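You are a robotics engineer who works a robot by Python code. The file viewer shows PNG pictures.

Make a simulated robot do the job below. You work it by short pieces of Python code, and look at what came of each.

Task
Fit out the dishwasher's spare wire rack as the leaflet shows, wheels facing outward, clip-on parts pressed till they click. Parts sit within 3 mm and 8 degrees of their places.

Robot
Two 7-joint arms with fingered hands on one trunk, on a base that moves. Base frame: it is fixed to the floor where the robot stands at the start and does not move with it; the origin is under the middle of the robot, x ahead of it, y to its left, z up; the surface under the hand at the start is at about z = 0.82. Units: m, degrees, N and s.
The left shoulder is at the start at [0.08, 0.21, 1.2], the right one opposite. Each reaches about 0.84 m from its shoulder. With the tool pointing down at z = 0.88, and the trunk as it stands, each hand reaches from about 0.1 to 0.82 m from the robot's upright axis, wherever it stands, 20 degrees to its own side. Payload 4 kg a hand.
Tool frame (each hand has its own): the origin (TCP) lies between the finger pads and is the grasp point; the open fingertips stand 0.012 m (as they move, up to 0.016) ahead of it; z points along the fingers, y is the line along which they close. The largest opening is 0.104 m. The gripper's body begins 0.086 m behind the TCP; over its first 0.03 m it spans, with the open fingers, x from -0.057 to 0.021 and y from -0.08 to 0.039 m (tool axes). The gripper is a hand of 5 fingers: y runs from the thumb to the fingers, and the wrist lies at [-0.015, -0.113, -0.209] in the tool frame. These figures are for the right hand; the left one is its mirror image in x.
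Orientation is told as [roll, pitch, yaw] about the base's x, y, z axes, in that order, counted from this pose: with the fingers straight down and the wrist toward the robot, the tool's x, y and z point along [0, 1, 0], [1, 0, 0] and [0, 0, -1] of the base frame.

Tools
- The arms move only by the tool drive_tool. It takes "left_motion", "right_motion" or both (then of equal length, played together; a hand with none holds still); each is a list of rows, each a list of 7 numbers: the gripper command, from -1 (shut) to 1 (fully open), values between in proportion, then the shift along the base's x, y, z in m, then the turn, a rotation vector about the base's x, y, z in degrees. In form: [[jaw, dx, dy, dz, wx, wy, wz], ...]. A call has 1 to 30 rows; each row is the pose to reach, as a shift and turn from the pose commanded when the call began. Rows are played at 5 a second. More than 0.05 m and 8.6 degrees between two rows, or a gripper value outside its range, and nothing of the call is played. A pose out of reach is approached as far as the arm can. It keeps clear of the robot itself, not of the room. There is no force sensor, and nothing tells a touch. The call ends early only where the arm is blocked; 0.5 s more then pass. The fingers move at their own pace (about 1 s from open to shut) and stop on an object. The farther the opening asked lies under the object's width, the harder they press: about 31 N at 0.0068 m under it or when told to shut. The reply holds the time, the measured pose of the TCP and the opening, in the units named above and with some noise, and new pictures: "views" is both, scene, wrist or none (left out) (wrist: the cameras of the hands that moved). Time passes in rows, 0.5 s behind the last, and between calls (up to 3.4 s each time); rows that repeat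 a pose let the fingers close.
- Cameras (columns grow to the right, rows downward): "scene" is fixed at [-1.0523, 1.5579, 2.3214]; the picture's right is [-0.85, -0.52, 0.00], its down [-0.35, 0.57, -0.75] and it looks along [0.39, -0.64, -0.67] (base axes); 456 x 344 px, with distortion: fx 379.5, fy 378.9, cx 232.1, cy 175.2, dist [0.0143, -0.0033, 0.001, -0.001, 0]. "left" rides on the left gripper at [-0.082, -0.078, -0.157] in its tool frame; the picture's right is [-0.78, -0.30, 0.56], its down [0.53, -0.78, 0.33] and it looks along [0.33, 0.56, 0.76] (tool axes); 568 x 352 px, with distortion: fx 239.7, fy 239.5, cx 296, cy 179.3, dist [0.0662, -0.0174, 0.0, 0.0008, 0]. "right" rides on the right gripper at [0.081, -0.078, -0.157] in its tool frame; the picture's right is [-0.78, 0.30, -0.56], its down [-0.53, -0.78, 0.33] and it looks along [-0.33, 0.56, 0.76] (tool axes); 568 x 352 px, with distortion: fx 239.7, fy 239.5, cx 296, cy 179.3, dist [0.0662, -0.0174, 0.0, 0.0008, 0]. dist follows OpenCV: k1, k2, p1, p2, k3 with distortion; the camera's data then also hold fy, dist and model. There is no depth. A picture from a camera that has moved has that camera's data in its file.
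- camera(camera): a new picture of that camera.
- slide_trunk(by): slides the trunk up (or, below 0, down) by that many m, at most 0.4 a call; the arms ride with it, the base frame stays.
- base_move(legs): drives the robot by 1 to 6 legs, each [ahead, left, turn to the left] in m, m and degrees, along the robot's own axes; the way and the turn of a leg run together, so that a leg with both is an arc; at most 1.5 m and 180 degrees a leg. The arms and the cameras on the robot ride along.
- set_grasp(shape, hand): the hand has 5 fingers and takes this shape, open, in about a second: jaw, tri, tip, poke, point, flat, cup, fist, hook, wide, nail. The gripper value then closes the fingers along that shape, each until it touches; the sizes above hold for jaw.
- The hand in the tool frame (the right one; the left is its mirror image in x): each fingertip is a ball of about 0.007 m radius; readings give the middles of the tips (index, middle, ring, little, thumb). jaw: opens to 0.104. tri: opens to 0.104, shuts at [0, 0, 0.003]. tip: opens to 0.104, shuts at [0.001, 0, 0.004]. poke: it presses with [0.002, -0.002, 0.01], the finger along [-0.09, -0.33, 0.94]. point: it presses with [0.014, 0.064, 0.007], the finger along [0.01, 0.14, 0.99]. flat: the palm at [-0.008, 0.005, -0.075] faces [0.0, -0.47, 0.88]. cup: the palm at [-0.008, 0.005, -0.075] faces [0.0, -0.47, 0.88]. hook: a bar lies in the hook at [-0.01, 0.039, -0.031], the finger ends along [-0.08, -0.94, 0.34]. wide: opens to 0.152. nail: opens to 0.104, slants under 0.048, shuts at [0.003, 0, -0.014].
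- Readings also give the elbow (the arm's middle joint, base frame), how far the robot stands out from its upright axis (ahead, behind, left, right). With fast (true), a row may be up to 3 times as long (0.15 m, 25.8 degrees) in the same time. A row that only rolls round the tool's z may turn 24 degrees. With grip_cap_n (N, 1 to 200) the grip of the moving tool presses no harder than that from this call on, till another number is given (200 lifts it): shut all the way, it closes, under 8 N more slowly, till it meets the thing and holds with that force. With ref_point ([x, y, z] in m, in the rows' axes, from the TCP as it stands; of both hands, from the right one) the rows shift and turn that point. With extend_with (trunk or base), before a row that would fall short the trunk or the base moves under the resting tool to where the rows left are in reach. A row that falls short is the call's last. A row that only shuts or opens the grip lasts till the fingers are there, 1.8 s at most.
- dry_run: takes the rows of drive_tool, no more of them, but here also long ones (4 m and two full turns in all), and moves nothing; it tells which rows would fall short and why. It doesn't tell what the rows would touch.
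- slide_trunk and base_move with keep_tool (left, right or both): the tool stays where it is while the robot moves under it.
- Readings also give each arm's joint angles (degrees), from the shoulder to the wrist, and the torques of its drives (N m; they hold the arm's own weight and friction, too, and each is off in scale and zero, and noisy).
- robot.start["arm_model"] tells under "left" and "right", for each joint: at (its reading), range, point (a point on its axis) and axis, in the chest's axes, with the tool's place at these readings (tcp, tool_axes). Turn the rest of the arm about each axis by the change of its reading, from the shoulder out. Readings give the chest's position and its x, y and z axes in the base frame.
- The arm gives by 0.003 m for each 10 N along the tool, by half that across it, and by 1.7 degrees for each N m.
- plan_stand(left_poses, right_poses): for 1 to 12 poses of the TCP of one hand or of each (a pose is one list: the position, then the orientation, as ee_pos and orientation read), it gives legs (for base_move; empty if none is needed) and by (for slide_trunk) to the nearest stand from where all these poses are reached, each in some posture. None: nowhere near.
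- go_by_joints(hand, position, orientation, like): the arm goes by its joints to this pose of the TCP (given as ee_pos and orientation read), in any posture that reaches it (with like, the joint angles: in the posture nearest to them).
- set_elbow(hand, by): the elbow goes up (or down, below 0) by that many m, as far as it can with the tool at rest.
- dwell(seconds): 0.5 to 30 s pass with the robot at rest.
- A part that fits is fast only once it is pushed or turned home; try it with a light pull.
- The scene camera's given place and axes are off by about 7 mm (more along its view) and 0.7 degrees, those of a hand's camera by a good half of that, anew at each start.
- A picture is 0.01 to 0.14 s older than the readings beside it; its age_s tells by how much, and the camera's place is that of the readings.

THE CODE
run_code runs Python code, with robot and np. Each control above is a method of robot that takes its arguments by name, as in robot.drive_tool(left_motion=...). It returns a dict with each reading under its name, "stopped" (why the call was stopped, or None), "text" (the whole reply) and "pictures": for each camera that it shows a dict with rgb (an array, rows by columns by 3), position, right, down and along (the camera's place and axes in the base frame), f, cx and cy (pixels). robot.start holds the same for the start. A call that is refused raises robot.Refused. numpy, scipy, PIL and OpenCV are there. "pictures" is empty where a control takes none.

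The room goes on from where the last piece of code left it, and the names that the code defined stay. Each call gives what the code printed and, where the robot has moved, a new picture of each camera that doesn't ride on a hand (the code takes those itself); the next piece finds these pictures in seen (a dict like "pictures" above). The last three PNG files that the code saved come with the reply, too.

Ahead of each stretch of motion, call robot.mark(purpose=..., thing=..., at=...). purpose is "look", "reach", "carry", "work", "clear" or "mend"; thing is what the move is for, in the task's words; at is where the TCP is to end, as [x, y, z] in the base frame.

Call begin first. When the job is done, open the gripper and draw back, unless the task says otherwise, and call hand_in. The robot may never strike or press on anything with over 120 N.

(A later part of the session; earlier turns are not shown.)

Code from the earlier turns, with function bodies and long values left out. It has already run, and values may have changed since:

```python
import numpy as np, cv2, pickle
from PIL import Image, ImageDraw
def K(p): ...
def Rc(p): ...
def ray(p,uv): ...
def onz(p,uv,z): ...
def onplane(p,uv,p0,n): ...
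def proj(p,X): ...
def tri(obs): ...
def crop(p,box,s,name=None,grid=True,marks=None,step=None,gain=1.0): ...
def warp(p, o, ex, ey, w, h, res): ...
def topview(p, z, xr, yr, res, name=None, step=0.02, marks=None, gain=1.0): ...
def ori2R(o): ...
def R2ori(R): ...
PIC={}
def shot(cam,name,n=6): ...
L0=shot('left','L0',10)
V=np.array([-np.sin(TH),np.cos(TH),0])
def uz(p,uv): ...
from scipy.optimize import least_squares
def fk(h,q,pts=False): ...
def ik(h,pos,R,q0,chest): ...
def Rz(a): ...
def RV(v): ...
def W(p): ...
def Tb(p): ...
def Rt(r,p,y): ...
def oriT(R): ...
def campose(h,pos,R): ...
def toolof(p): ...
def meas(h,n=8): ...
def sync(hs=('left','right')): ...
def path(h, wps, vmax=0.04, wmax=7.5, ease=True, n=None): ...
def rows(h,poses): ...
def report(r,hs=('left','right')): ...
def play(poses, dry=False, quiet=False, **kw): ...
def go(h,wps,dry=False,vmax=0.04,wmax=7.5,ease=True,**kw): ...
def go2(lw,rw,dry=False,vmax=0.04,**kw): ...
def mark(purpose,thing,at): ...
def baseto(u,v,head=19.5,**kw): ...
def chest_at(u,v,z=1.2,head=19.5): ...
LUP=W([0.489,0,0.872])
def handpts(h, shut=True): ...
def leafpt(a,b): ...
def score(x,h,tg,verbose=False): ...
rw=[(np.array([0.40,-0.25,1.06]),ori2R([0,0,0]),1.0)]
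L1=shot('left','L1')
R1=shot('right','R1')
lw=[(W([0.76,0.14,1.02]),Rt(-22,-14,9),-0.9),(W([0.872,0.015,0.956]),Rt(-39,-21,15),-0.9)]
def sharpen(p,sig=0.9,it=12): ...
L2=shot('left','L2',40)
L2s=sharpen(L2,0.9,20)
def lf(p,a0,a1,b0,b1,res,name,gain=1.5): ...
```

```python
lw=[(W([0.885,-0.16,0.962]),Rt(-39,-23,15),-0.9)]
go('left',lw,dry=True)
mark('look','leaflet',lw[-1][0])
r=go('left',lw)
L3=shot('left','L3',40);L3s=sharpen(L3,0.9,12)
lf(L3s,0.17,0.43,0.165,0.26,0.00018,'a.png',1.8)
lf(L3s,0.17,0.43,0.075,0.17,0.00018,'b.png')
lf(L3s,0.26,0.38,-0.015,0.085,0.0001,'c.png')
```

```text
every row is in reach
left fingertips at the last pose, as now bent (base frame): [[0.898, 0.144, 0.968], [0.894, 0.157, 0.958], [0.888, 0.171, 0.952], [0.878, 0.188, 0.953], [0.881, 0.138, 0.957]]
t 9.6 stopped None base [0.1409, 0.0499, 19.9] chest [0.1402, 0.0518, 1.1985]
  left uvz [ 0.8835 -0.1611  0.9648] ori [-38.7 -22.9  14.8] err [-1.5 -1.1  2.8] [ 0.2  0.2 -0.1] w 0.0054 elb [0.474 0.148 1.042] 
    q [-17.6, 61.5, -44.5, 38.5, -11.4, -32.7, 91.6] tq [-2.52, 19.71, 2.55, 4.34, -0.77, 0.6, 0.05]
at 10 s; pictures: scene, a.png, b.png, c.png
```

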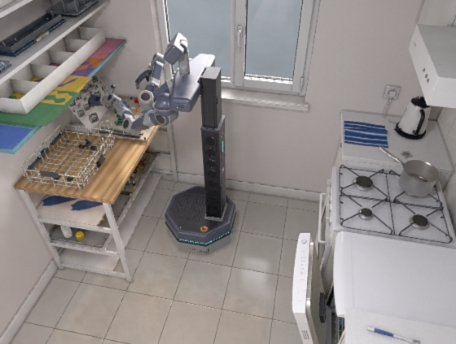

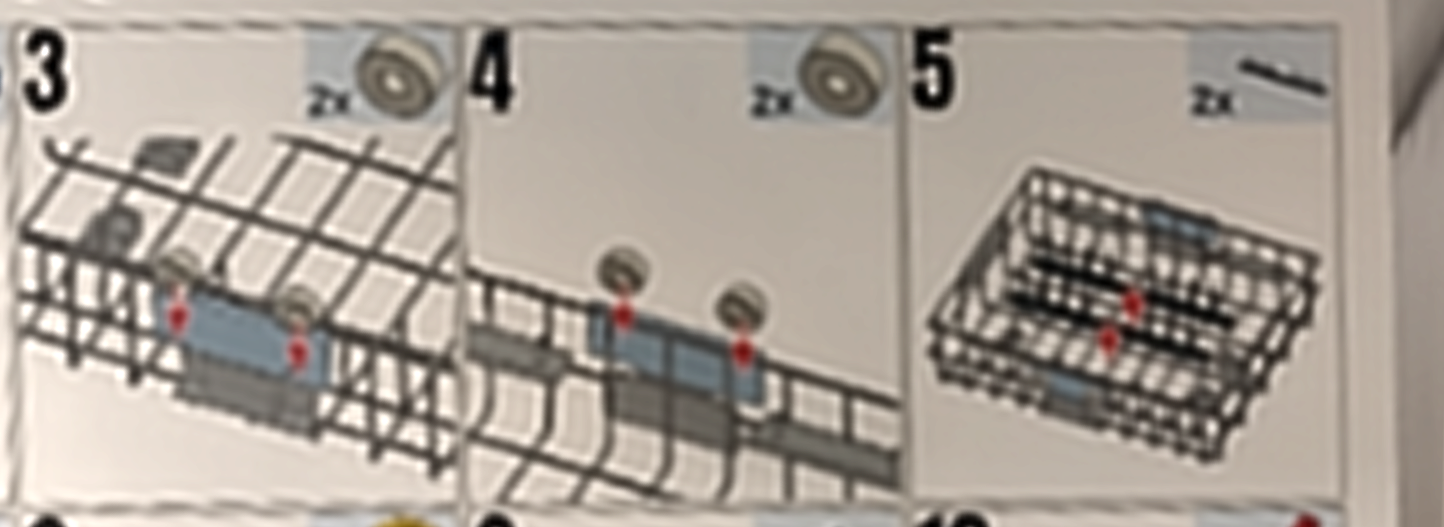

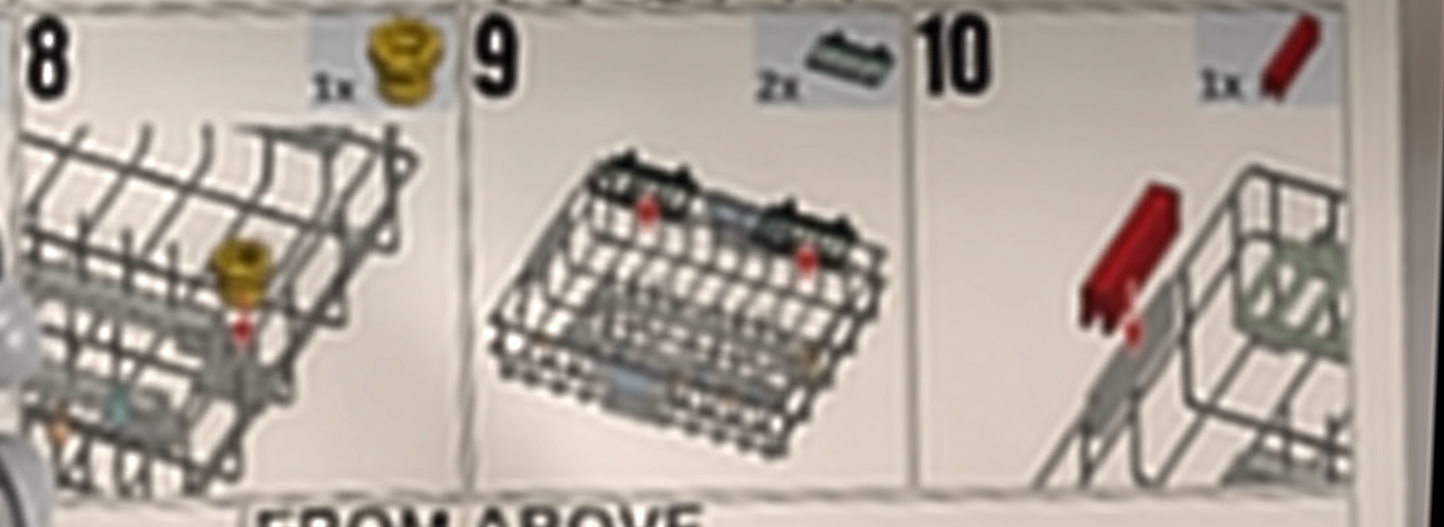

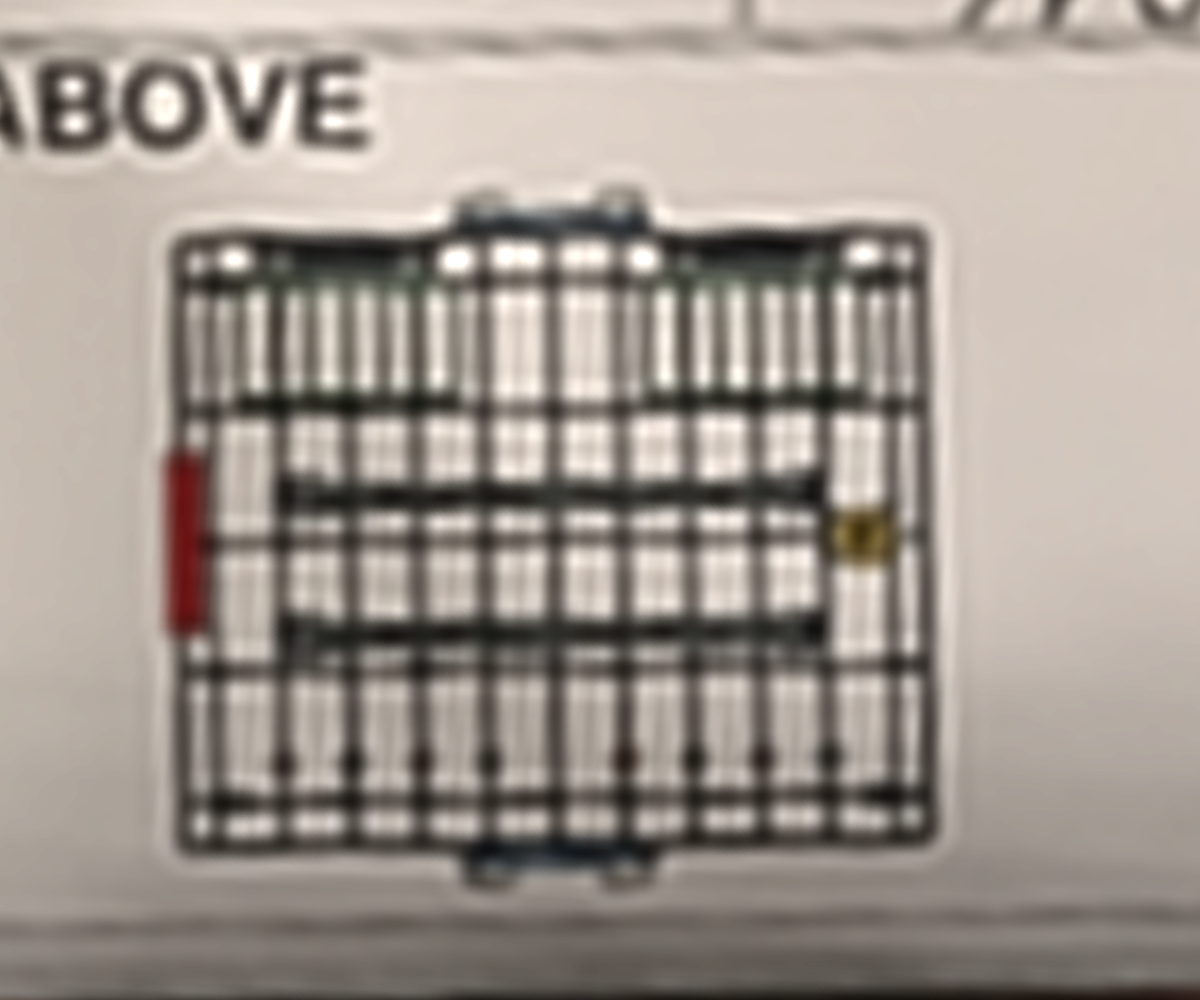

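```python
def sat(p,k=4):
    a=p['rgb'].astype(np.float32);
    wb=np.array([1.0,0.945,0.915]);a=a/wb;g=a.mean(2,keepdims=True);q=dict(p);q['rgb']=np.clip(g+(a-g)*k,0,255);return q
lf(sat(L3s,5),0.27,0.37,-0.01,0.07,0.0001,'a.png',1.3)
lf(sat(sharpen(L2,0.9,12),4),0.05,0.18,-0.01,0.08,0.0001,'b.png',1.3)
lf(sat(L3s,3),0.17,0.34,0.075,0.17,0.00012,'c.png',1.4)
pickle.dump(PIC,open('pics.pkl','wb'))
```

```text
at 10 s; pictures: a.png, b.png, c.png
```

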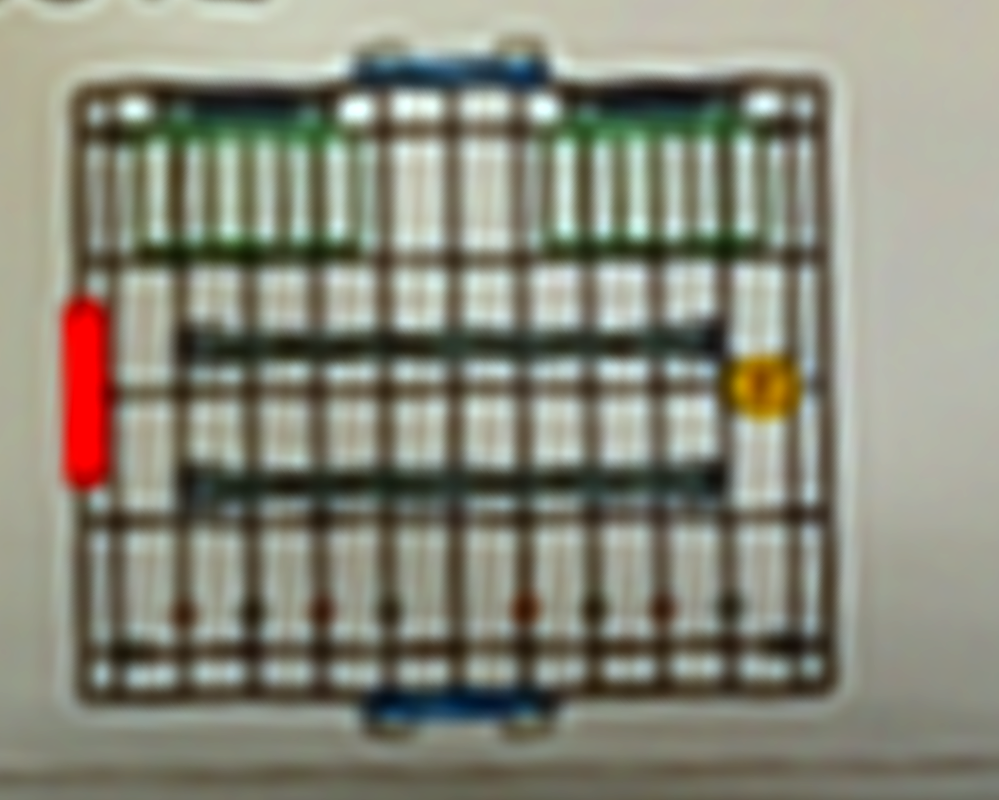

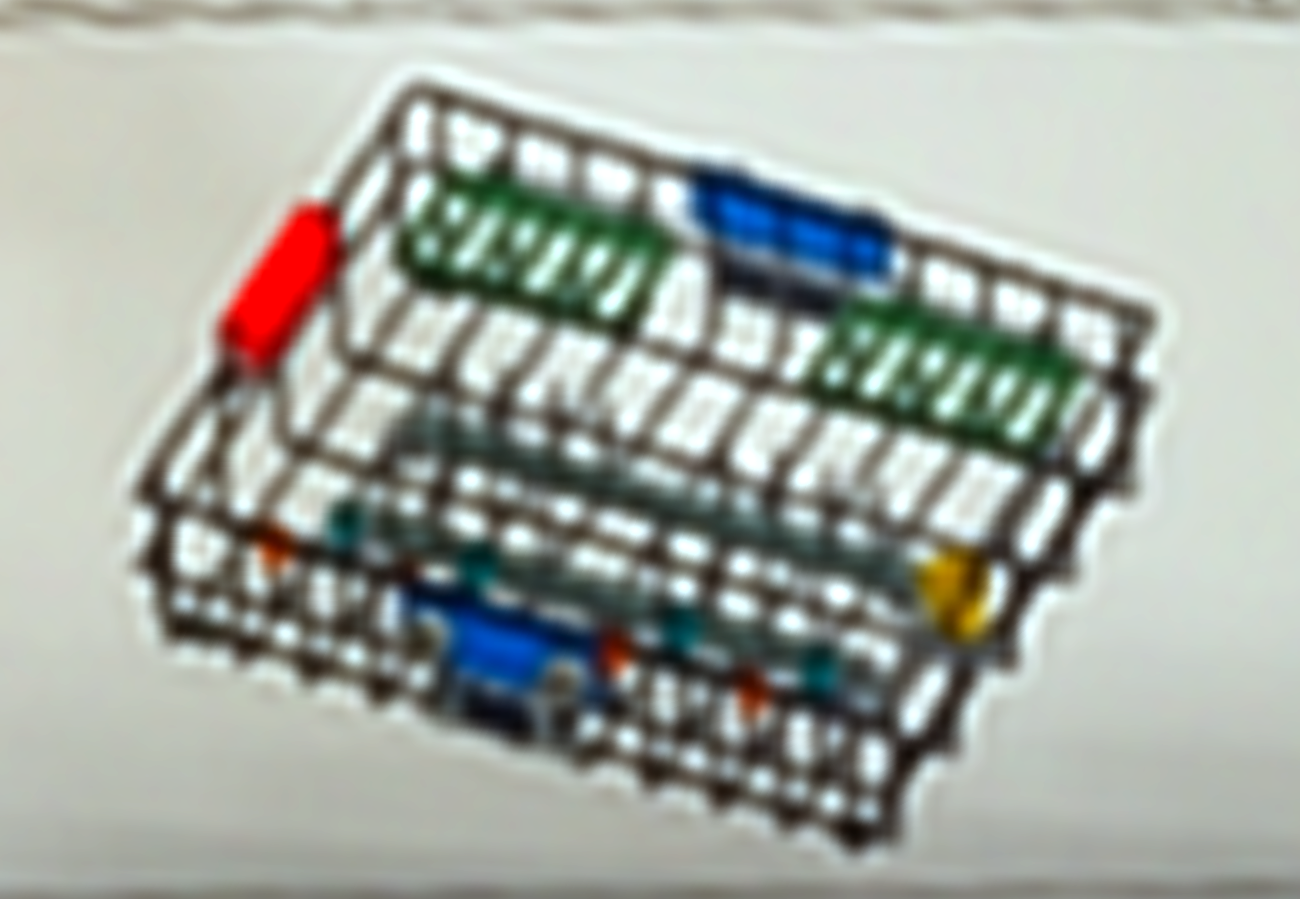

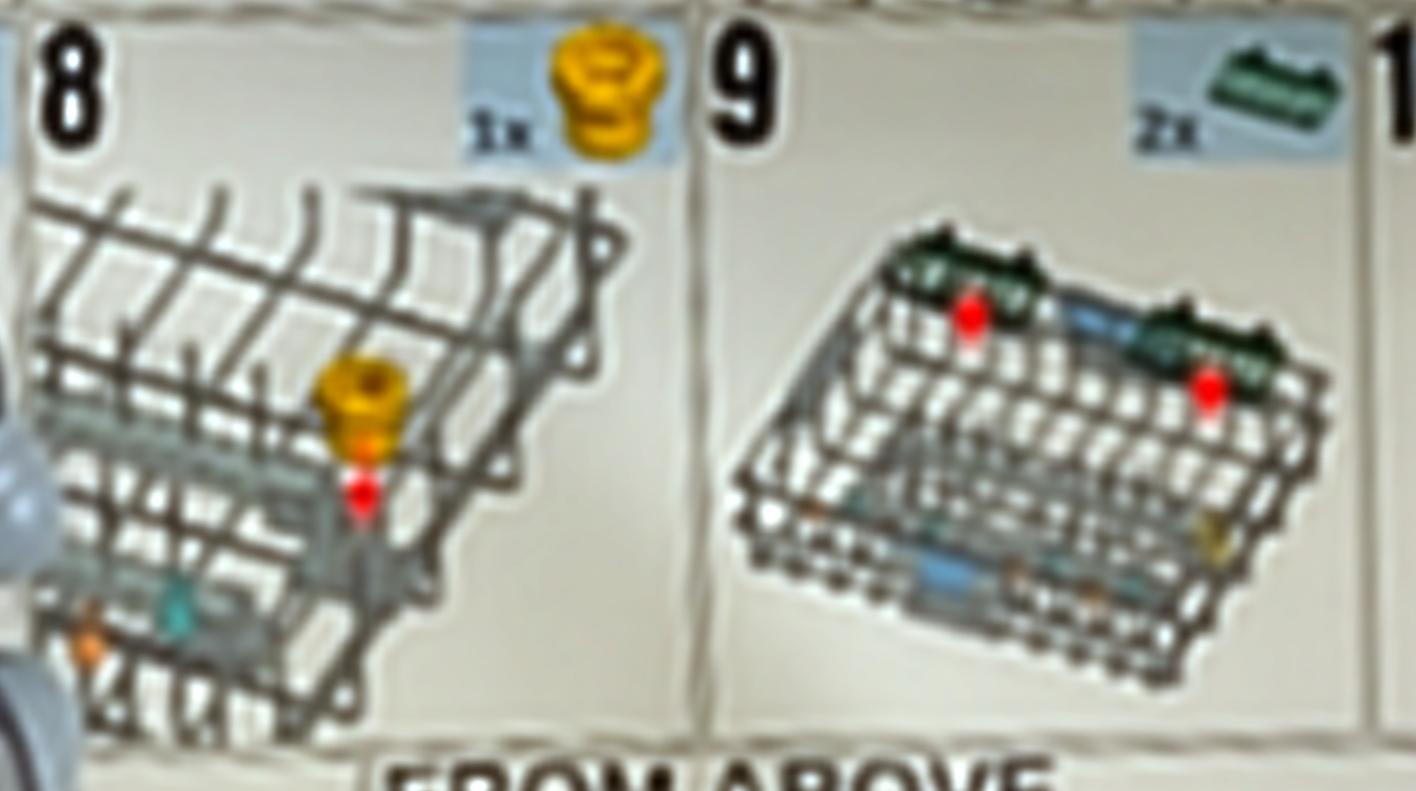

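```python
crop(sharpen(L1,0.8,6),(330,0,568,200),6,'a.png',gain=1.3);crop(sharpen(L1,0.8,6),(220,60,450,270),6,'b.png',gain=1.3);crop(sharpen(L0,0.8,6),(230,100,400,352),5,'c.png',gain=1.2)
```

```text
at 10 s; pictures: a.png, b.png, c.png
```

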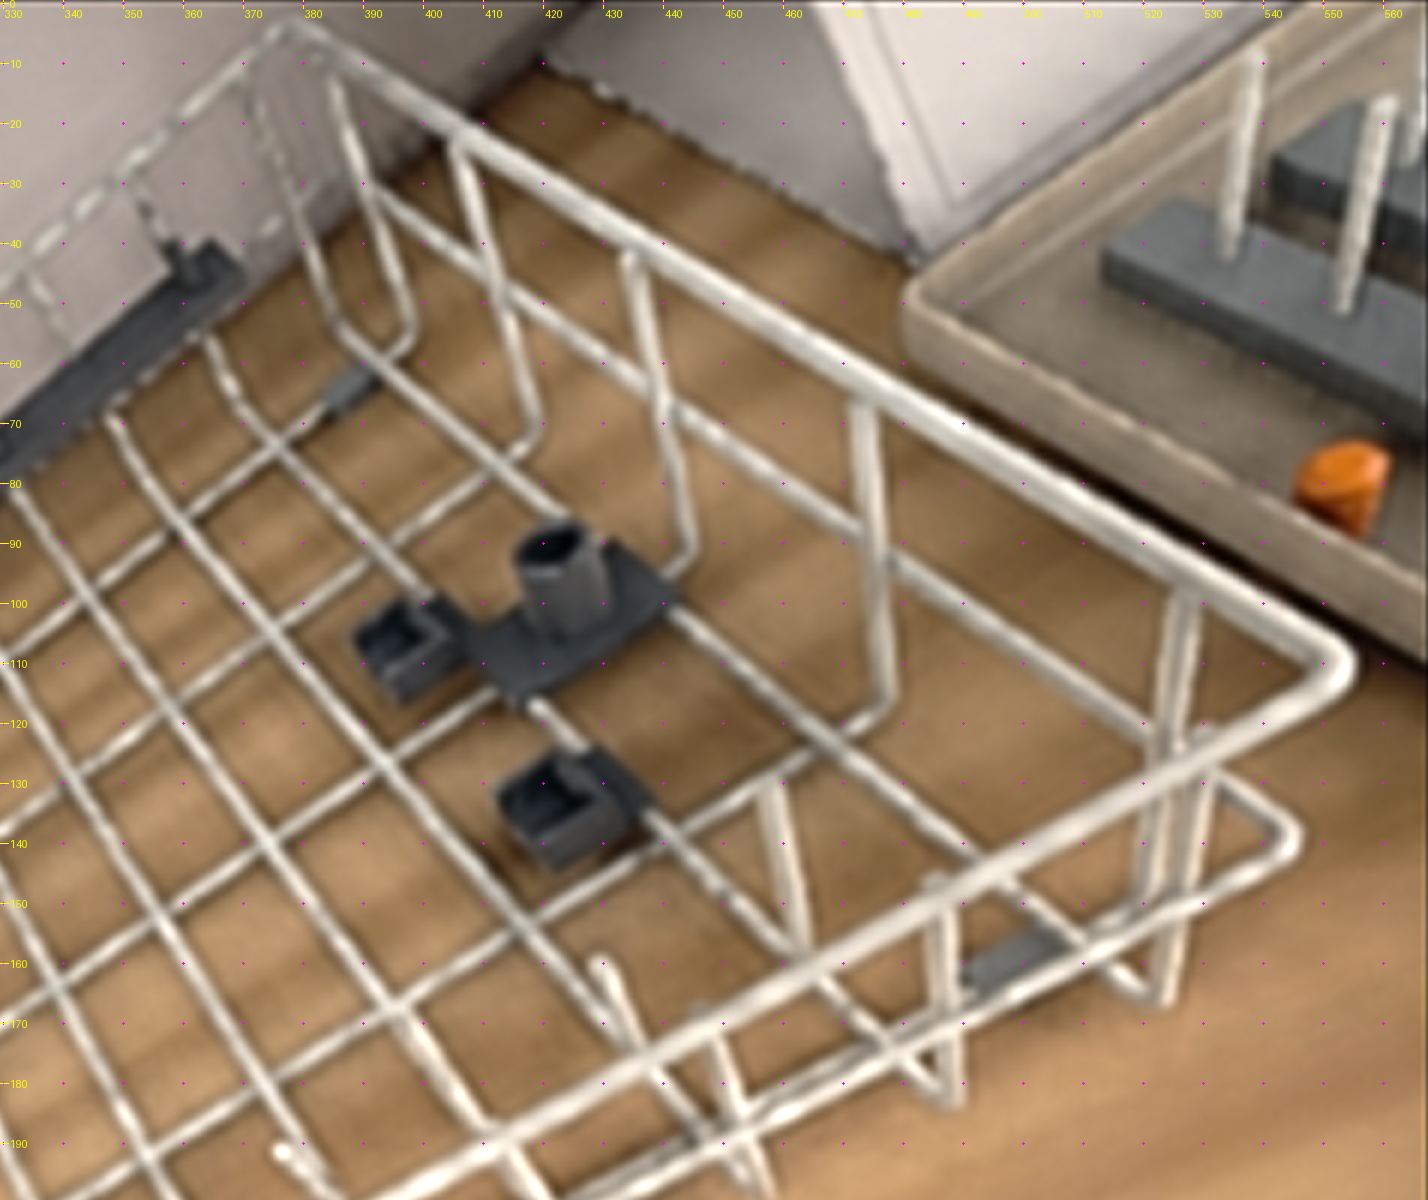

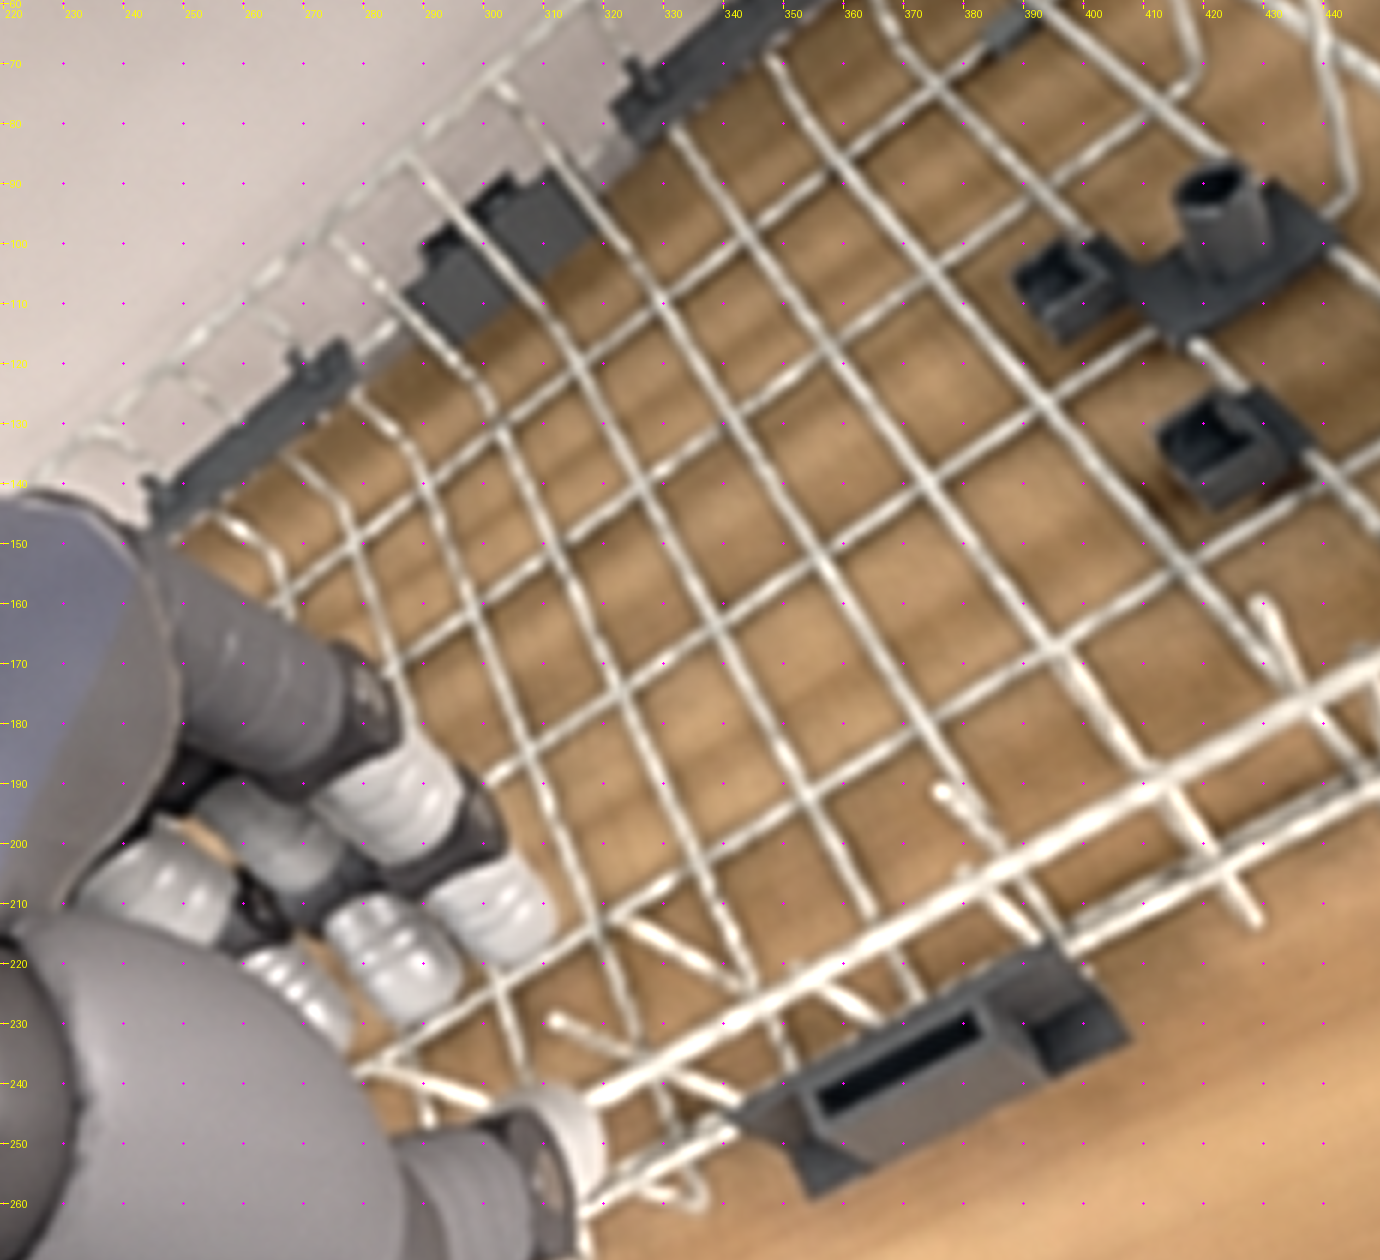

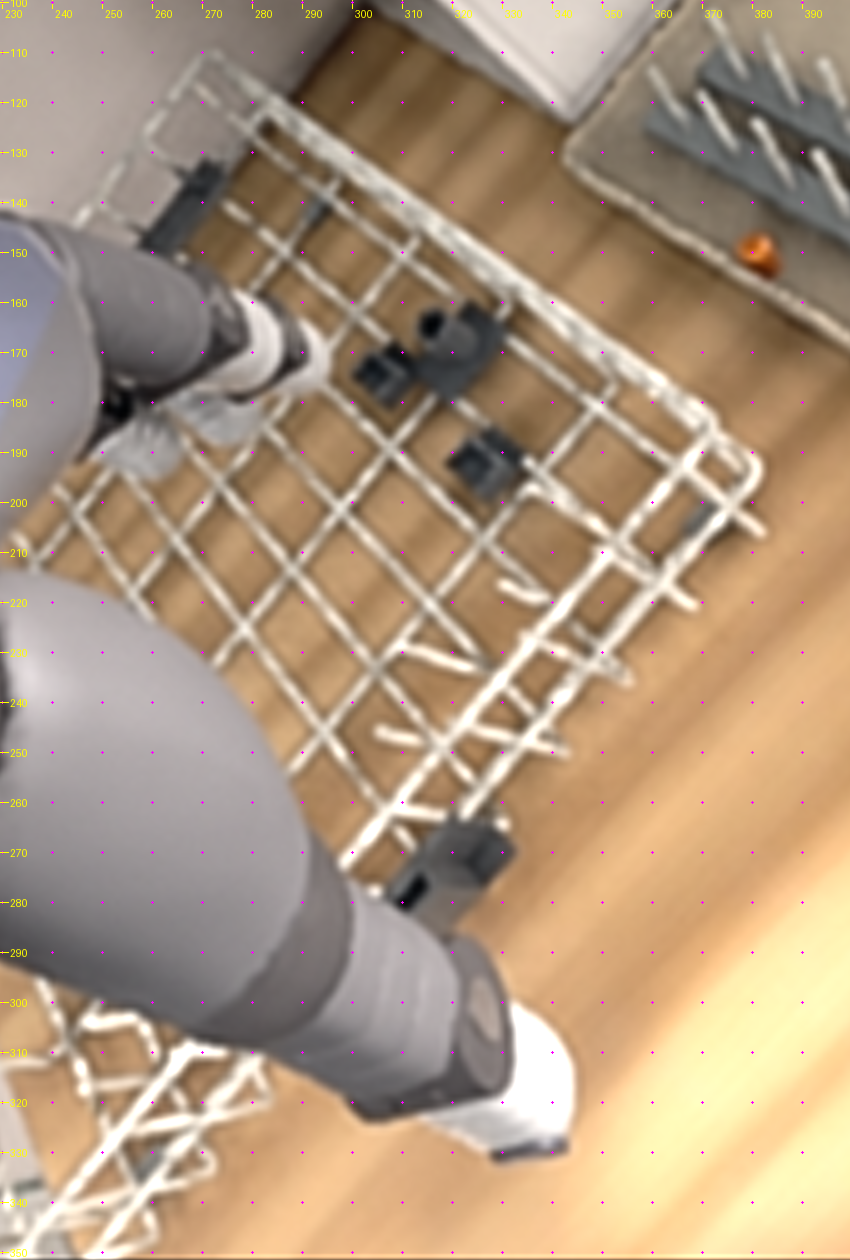

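```python
oL1={(-5,2):(392,60),(-5,1):(412,77.5),(-5,-1):(467.5,123),(-4,2):(375,74),(-4,1):(393.5,92.5),(-4,-1):(441,139),(-3,2):(359.5,86),(-3,1):(375,105),(-3,0):(393.7,127),(-3,-1):(417,153.7),(-2,2):(344,99),(-2,1):(357.5,117),(-2,0):(374.5,140),(-2,-1):(395.3,167.5),(-1,2):(330,110),(-1,1):(342,129),(-1,0):(356,152.5),(-1,-1):(374,180),(0,2):(316,120.5),(0,1):(326.5,140.5),(0,0):(339,164),(0,-1):(354,192),(1,2):(303,130.5),(1,1):(312,151),(1,0):(323,175),(1,-1):(336,203.5),(2,2):(291,140.5),(2,1):(298.5,161),(2,0):(308,185),(2,-1):(318.5,213.5)}
oL0={(-3,0):(307.5,189.5),(-3,-1):(326.5,208),(-2,0):(297.5,201.5),(-2,-1):(316,220.5),(-1,0):(288,213.5),(-1,-1):(304.5,233),(0,0):(278.5,225),(0,-1):(294.3,246),(-5,-1):(349.5,181),(-4,2):(287,150),(-4,1):(301,162)}
def f(x):
    u,v,z,yaw,pa,pb=x;out=[]
    for p,o in [(L1,oL1),(L0,oL0)]:
        for (k,j),uv in o.items(): out+=list(proj(p,W(np.array([u,v,z])+Rz(yaw)@np.array([j*pa,k*pb,0])))-uv)
    return np.array(out)
s=least_squares(f,[0.85,0.3,0.83,0,0.076,0.04]);print(s.x.round(4),np.abs(s.fun).max(),s.fun.std())
for n,a,b in [('top FR',(553,111),(372,184)),('top BR',(378,3.5),(271,110)),('mid FR',(545,139),(381,193)),('tine8',(458,130),(336,196.5)),('tine7',(429.3,160),(330,216.3)),('tine6',(397,169),(309,228.5)),('tine5',(376.5,191.5),(305.5,246)),('nozzle',(421,90.5),(316,164)),('sockF',(420,133),(324,192)),('sockB',(394.5,105.5),(304,174)),('pocket corner',(408,233),(332.5,270)),('orange',(553,77),(381,149)),('tray corner',(481,49),(342.5,131))]:
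    X,e=tri([(L1,a),(L0,b)]);print(n,Tb(X).round(4),e)
```

```text
[0.8078 0.2974 0.8402 1.1164 0.0719 0.0385] 1.167535359797455 0.3772470516679509
top FR [0.6477 0.083  0.9359] [[-0.4, -0.4], [0.2, 0.2]]
top BR [0.9915 0.0891 0.936 ] [[-0.8, -0.5], [0.7, 0.2]]
mid FR [0.6477 0.0832 0.8857] [[-0.1, -0.1], [0.0, 0.0]]
tine8 [0.6912 0.1402 0.9202] [[-0.8, -0.9], [0.6, 0.4]]
tine7 [0.6895 0.1794 0.8926] [[-0.2, -0.2], [0.1, 0.1]]
tine6 [0.6849 0.2179 0.9266] [[-1.3, -1.7], [1.1, 0.9]]
tine5 [0.6866 0.2566 0.894 ] [[-0.1, -0.1], [0.1, 0.1]]
nozzle [0.82   0.1207 0.8678] [[-0.2, -0.2], [0.2, 0.1]]
sockF [0.7668 0.1582 0.8446] [[-0.4, -0.4], [0.3, 0.2]]
sockB [0.8443 0.1598 0.8481] [[-0.3, -0.3], [0.3, 0.1]]
pocket corner [0.6247 0.2517 0.8696] [[-0.0, -0.0], [0.0, 0.0]]
orange [0.7281 0.0093 0.8496] [[0.4, 0.3], [-0.2, -0.2]]
tray corner [0.8383 0.0202 0.8478] [[-0.3, -0.3], [0.3, 0.1]]
at 10 s; pictures: none, as the robot has not moved
```

```python
crop(sharpen(R1,0.8,6),(0,20,230,220),6,'a.png',gain=1.1);crop(sharpen(R1,0.8,6),(170,90,380,352),5,'b.png',gain=1.1);crop(L3,(0,0,568,352),2.4,'c.png',gain=1.3)
```

```text
at 10 s; pictures: a.png, b.png, c.png
```

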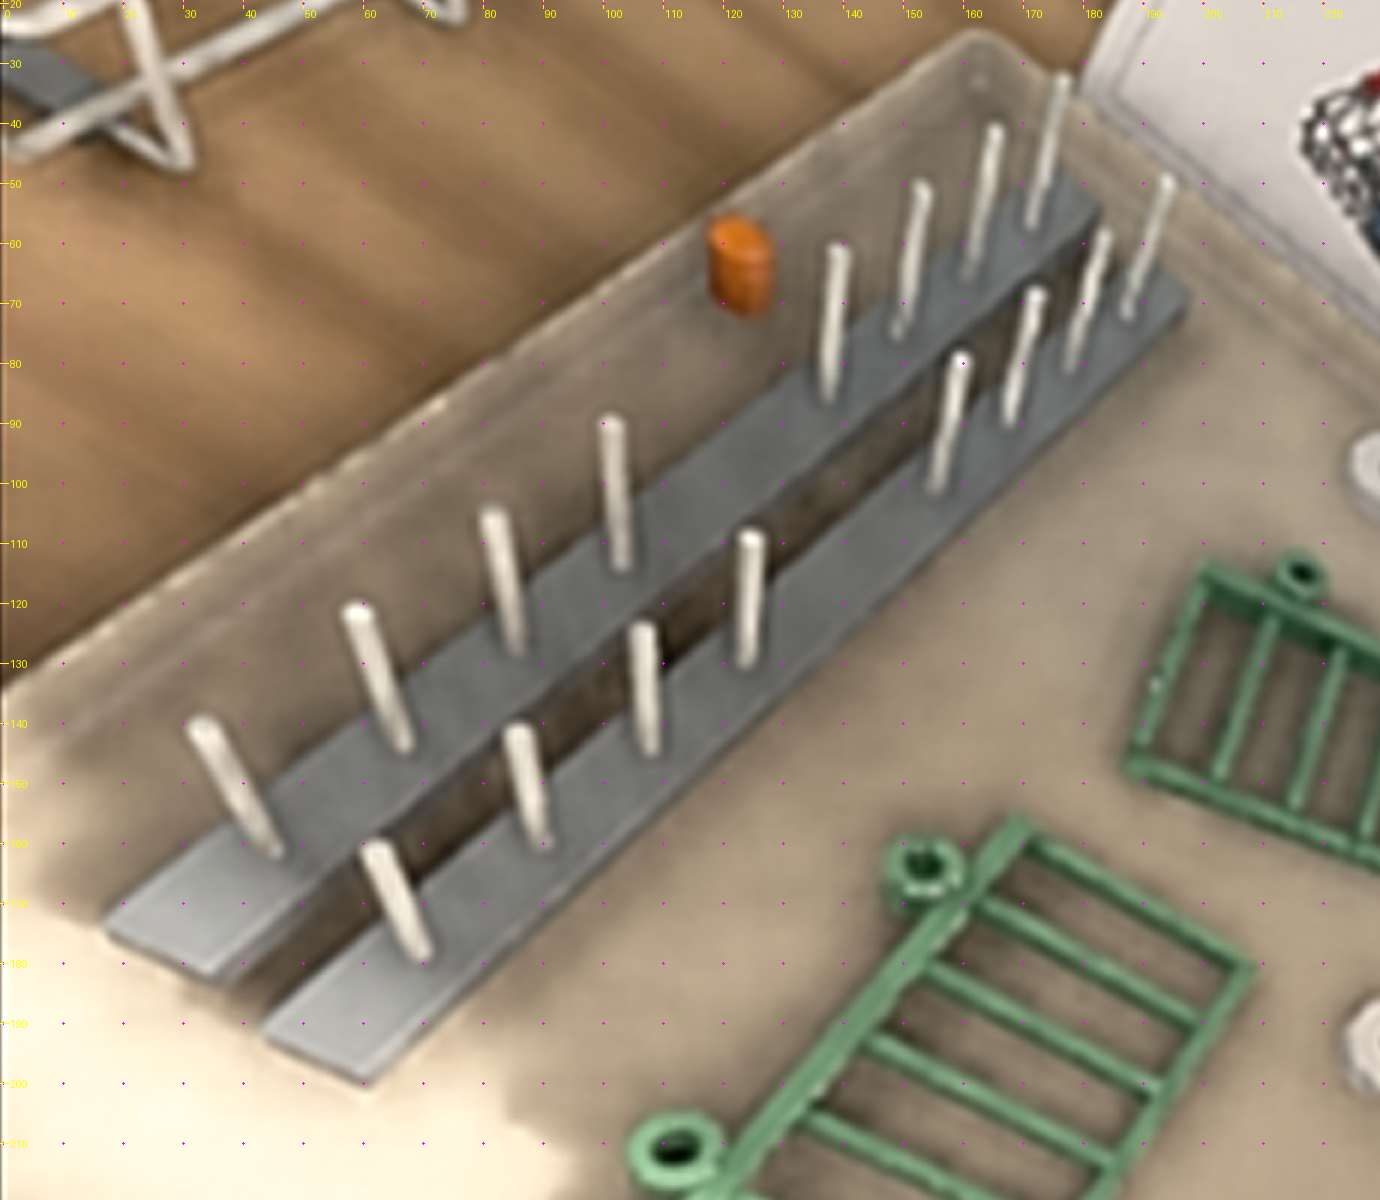

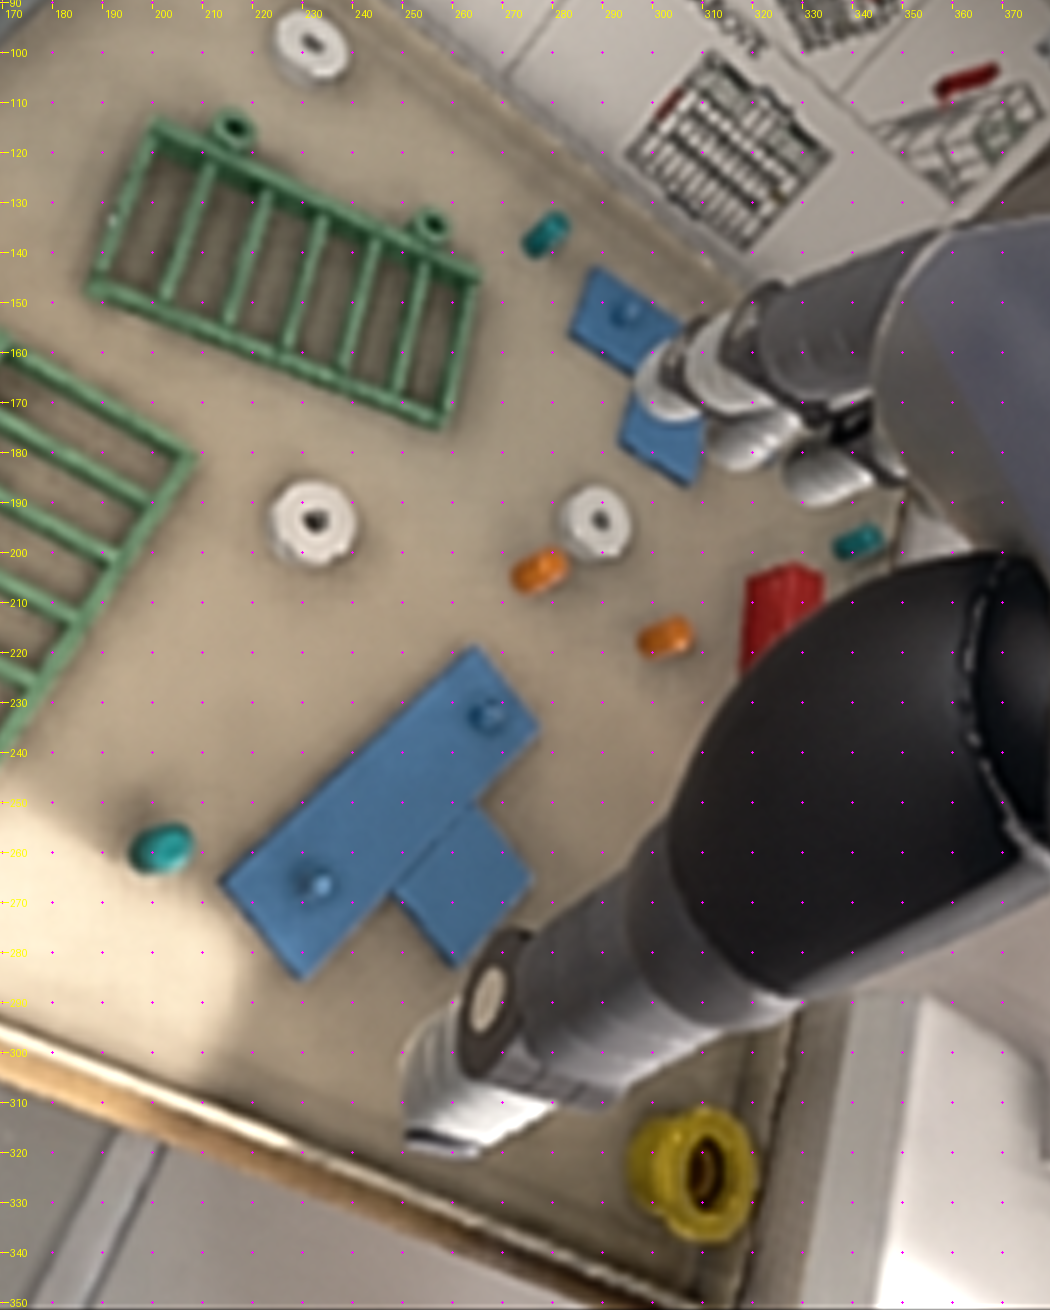

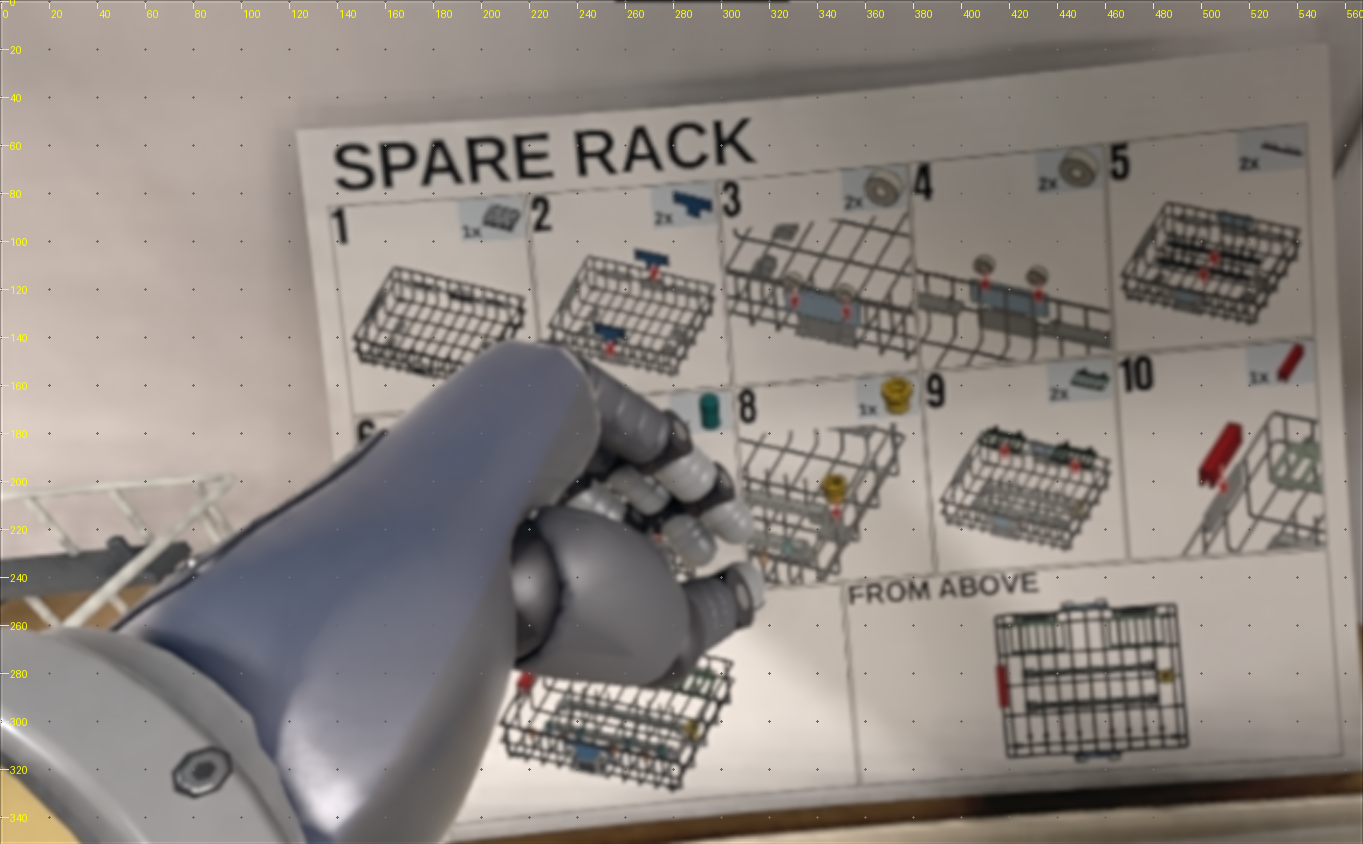

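```python
OBS={
'w1':{'L0':(398.7,82.3),'R0':(124.2,79.8),'R1':(232,98.3)},'w2':{'L0':(519.7,66.5),'R0':(154.7,170.8),'R1':(232.5,193.6)},'w3':{'L0':(522.5,12),'R0':(213,157.2),'R1':(289.7,193.7)},
'sA1':{'L0':(421,90.5),'R0':(112,101.2),'R1':(216.4,115.2)},'sA2':{'L0':(440.5,56),'R0':(162.3,110.2),'R1':(256.6,134.3)},
'sB1':{'L0':(482.5,126.8),'R0':(61.7,163.6),'R1':(153.5,163.8)},'sB2':{'L0':(539,148),'R0':(37.7,213),'R1':(111.7,211.2)},
'tA1':{'L0':(482,174.7),'R1':(33,140.5)},'tA2':{'L0':(461.3,164.3),'R1':(59,121.5)},'tA3':{'L0':(442.6,155),'R1':(81.7,105.3)},'tA4':{'L0':(426.3,147),'R1':(101.5,90)},'tA5':{'L0':(393.2,130.3),'R1':(139.3,61)},'tA6':{'L0':(381,124),'R1':(153.3,50.5),'R0':(11,54)},'tA7':{'L0':(370,118.5),'R1':(165.3,41.3),'R0':(21,40),'L1':(560.3,16.5)},'tA8':{'L0':(359.5,113),'R1':(176.7,32.5),'R0':(30,26.5),'L1':(538.7,9)},
'tB1':{'L0':(501.5,161),'R1':(62,161)},'tB2':{'L0':(479.5,151),'R1':(86,141.7)},'tB3':{'L0':(460,142.3),'R1':(106.7,124.3)},'tB4':{'L0':(443,135),'R1':(124.5,109.3)},'tB5':{'L0':(407.5,118.7),'R1':(159.5,79.3),'R0':(30.3,82.5)},'tB6':{'L0':(394.3,112),'R1':(172.2,68.3),'R0':(40,67.5)},'tB7':{'L0':(383,107),'R1':(183.5,58.5),'R0':(49,54)},'tB8':{'L0':(372,102),'R1':(194,49.7),'R0':(57.3,40.5)},
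'c1a':{'R0':(156.3,232),'R1':(213.2,265.6)},'c1b':{'R0':(175.8,242.8),'R1':(229.8,285.5)},'c1c':{'R0':(210.3,194.5),'R1':(277.6,235.2)},'c1d':{'R0':(194.8,184),'R1':(264.4,218.3),'L0':(558,34.5)},'c1e':{'R0':(204.2,234.3),'R1':(260.4,283)},'c1f':{'R0':(214.8,218),'R1':(276.3,265.3)},
'c2a':{'R0':(201.3,110.3),'R1':(288.5,142.5),'L0':(445.8,29)},
'noz':{'R0':(253.8,250.8),'R1':(310.6,324)},
}
# leaflet matches
def lpatch(p,a,b,half,res=0.0005):
    g=warp(p,leafpt(a-half,b+half),-V,-LUP,2*half,2*half,res).astype(np.float32).mean(2);return g
def vis(n,a,b):
    p=PIC[n];uv=proj(p,[leafpt(a+da,b+db) for da in(-.025,.025) for db in (-.025,.025)])
    if (uv<2).any() or (uv[:,0]>565).any() or (uv[:,1]>349).any(): return False
    if n=='L3' and ((uv[:,0]<320)&(uv[:,1]>138)).any(): return False
    return True
cells=[(0.053+0.08*i,b) for i in range(5) for b in (0.2,0.115)]+[(0.115,0.035),(0.315,0.033),(0.045,0.268),(0.11,0.268),(0.17,0.268),(0.085,0.16),(0.165,0.16),(0.245,0.16),(0.325,0.16),(0.245,0.07)]
for i,(a,b) in enumerate(cells):
    ns=[n for n in ['L3','L2','L0','R0','R1'] if vis(n,a,b)]
    if len(ns)<2 or ns[0] not in('L2','L3'): continue
    t0=lpatch(PIC[ns[0]],a,b,0.022);o={ns[0]:tuple(proj(PIC[ns[0]],leafpt(a,b)))}
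    for n in ns[1:]:
        g=lpatch(PIC[n],a,b,0.034);t=t0 if n=='L2' else cv2.GaussianBlur(t0,(0,0),3)
        m=cv2.matchTemplate(g,t,cv2.TM_CCOEFF_NORMED);_,mx,_,(x,y)=cv2.minMaxLoc(m)
        if mx<0.8 or min(x,y)<1 or max(x,y)>m.shape[0]-2: continue
        dx=(m[y,x-1]-m[y,x+1])/2/(m[y,x-1]-2*m[y,x]+m[y,x+1]);dy=(m[y-1,x]-m[y+1,x])/2/(m[y-1,x]-2*m[y,x]+m[y+1,x])
        c=(m.shape[0]-1)/2
        o[n]=tuple(proj(PIC[n],leafpt(a+(x+dx-c)*0.0005,b-(y+dy-c)*0.0005)))
    if len(o)>1: OBS[f'lf{i}']=o
print({k:list(v) for k,v in OBS.items() if k[:2]=='lf'})
for (k,j),uv in oL0.items(): OBS[f'g{k},{j}']={'L0':uv,'L1':oL1[(k,j)]}
lib4=r'''
MOUNT={'left':np.zeros(6),'right':np.zeros(6)};DP={}
def adj(p,m,d=None):
    # m: mount error in camera axes (mm, deg); d: picture pose noise in base axes (mm, deg)
    R=Rc(p);pos=np.array(p['position'])+R@m[:3]*1e-3;R=R@cv2.Rodrigues(np.radians(m[3:]))[0]
    if d is not None:
        dR=cv2.Rodrigues(np.radians(d[3:]))[0];c=toolof(p)[0];pos=c+dR@(pos-c)+d[:3]*1e-3;R=dR@R
    q=dict(p);q.update(position=pos,right=R[:,0],down=R[:,1],along=R[:,2]);return q
def C(n):
    p=PIC[n] if isinstance(n,str) else n
    return adj(p,MOUNT[p['cam']],DP.get(n) if isinstance(n,str) else None)
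def bundle(OBS,sig=0.35,extra=None,verbose=True):
    names=sorted({n for o in OBS.values() for n in o});keys=[k for k in OBS if len(OBS[k])>1]
    X0=np.array([tri([(C(n),uv) for n,uv in OBS[k].items()])[0] for k in keys])
    idx={n:(np.array([i for i,k in enumerate(keys) if n in OBS[k]],int),np.array([OBS[k][n] for k in keys if n in OBS[k]])) for n in names}
    def un(x): return {'left':x[:6],'right':x[6:12]},{n:x[12+6*i:18+6*i] for i,n in enumerate(names)},x[12+6*len(names):].reshape(-1,3)*1e-3
    def f(x):
        M,D,X=un(x);out=[x[:12]/np.tile([2.5]*3+[0.3]*3,2)]
        for n in names:
            out.append(D[n]/np.array([0.7]*3+[0.07]*3))
            if len(idx[n][0]): out.append(((proj(adj(PIC[n],M[PIC[n]['cam']],D[n]),X[idx[n][0]])-idx[n][1])/sig).ravel())
        if extra: out.append(extra(dict(zip(keys,X))))
        return np.concatenate(out)
    x0=np.r_[MOUNT['left'],MOUNT['right'],np.concatenate([DP.get(n,np.zeros(6)) for n in names]),X0.ravel()*1e3]
    s=least_squares(f,x0,loss='soft_l1',f_scale=2,max_nfev=25);M,D,X=un(s.x)
    MOUNT.update(M);DP.update(D);cov=np.linalg.inv(s.jac.T@s.jac);sd=np.sqrt(np.diag(cov))
    if verbose:
        for i,h in enumerate(['left','right']): print(h,M[h].round(2),'+-',sd[6*i:6*i+6].round(2))
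        for n in names:
            if len(idx[n][0]): print(n,D[n].round(2),'rms',(proj(C(n),X[idx[n][0]])-idx[n][1]).std().round(2))
    return dict(zip(keys,X))
'''
open('lib4.py','w').write(lib4);exec(lib4)
PT=bundle(OBS)
for k,v in PT.items():
    if k[:2]!='lf': print(k,(Tb(v)*1000).round(1))
```

```text
{'lf0': ['L2', 'L0'], 'lf1': ['L2', 'L0'], 'lf3': ['L2', 'L0', 'R1'], 'lf5': ['L3', 'L2', 'R0', 'R1'], 'lf6': ['L3', 'R1'], 'lf7': ['L3', 'R0', 'R1'], 'lf8': ['L3', 'R0', 'R1'], 'lf9': ['L3', 'R0', 'R1'], 'lf10': ['L2', 'L0', 'R0', 'R1'], 'lf11': ['L3', 'R0', 'R1'], 'lf12': ['L3', 'L2'], 'lf13': ['L3', 'L2'], 'lf14': ['L3', 'L2'], 'lf15': ['L2', 'L0'], 'lf17': ['L3', 'R1'], 'lf18': ['L3', 'R0', 'R1'], 'lf19': ['L3', 'R0', 'R1']}
left [-2.7  -3.72  0.98  0.    0.14  0.04] +- [1.71 1.68 1.81 0.16 0.17 0.12]
right [ 0.83  2.48  0.33  0.2   0.2  -0.45] +- [1.61 2.   1.64 0.17 0.17 0.14]
L0 [ 0.42 -0.47 -0.04 -0.05  0.02  0.02] rms 0.22
L1 [-0.16  0.56 -0.04  0.05  0.01 -0.01] rms 0.15
L2 [ 0.12  0.01  0.28 -0.01 -0.01  0.  ] rms 0.03
L3 [-0.35 -0.05 -0.15  0.01  0.01 -0.01] rms 0.02
R0 [-0.42  0.13  0.24  0.03  0.01  0.03] rms 0.13
R1 [ 0.39 -0.16 -0.28 -0.03 -0.03 -0.  ] rms 0.14
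w1 [ 818.8 -142.2  834.3]
w2 [ 644.6 -234.3  835. ]
w3 [ 709.4 -333.5  834.5]
sA1 [ 757.7 -139.   840. ]
sA2 [ 776.5 -216.9  841.6]
sB1 [ 617.5 -114.6  841.7]
sB2 [ 538.  -115.   841.5]
tA1 [556.7 -28.  890.2]
tA2 [586.7 -27.9 890.1]
tA3 [616.8 -27.7 889.2]
tA4 [646.5 -27.4 889.7]
tA5 [716.  -26.5 890. ]
tA6 [746.2 -26.5 889.8]
tA7 [775.9 -26.3 889.4]
tA8 [805.9 -26.  889.3]
tB1 [551.7 -57.2 890.2]
tB2 [581.6 -57.5 889.8]
tB3 [611.4 -57.6 889.9]
tB4 [640.5 -57.6 889.6]
tB5 [710.9 -57.6 889.4]
tB6 [740.9 -58.  890.1]
tB7 [770.4 -58.2 889.4]
tB8 [801.  -58.1 888.8]
c1a [ 533.4 -265.1  822.8]
c1b [ 517.3 -299.7  830.7]
c1c [ 622.5 -343.2  831.2]
c1d [ 639.7 -309.4  824.6]
c1e [ 539.6 -347.3  826.7]
c1f [ 574.1 -360.4  833.2]
c2a [ 825.3 -289.2  824.3]
noz [ 515.  -448.9  847.1]
g-3,0 [819.9 181.  833.5]
g-3,-1 [745.2 179.7 835.6]
g-2,0 [817.6 220.  835.8]
g-2,-1 [744.9 218.  833.9]
g-1,0 [818.7 260.2 833.2]
g-1,-1 [743.9 257.5 836.5]
g0,0 [820.1 300.1 830.7]
g0,-1 [744.6 298.1 833.9]
g-5,-1 [751.7  99.2 827. ]
g-4,2 [972.9 144.2 828.5]
g-4,1 [902.9 141.5 822.5]
at 10 s; pictures: none, as the robot has not moved
```

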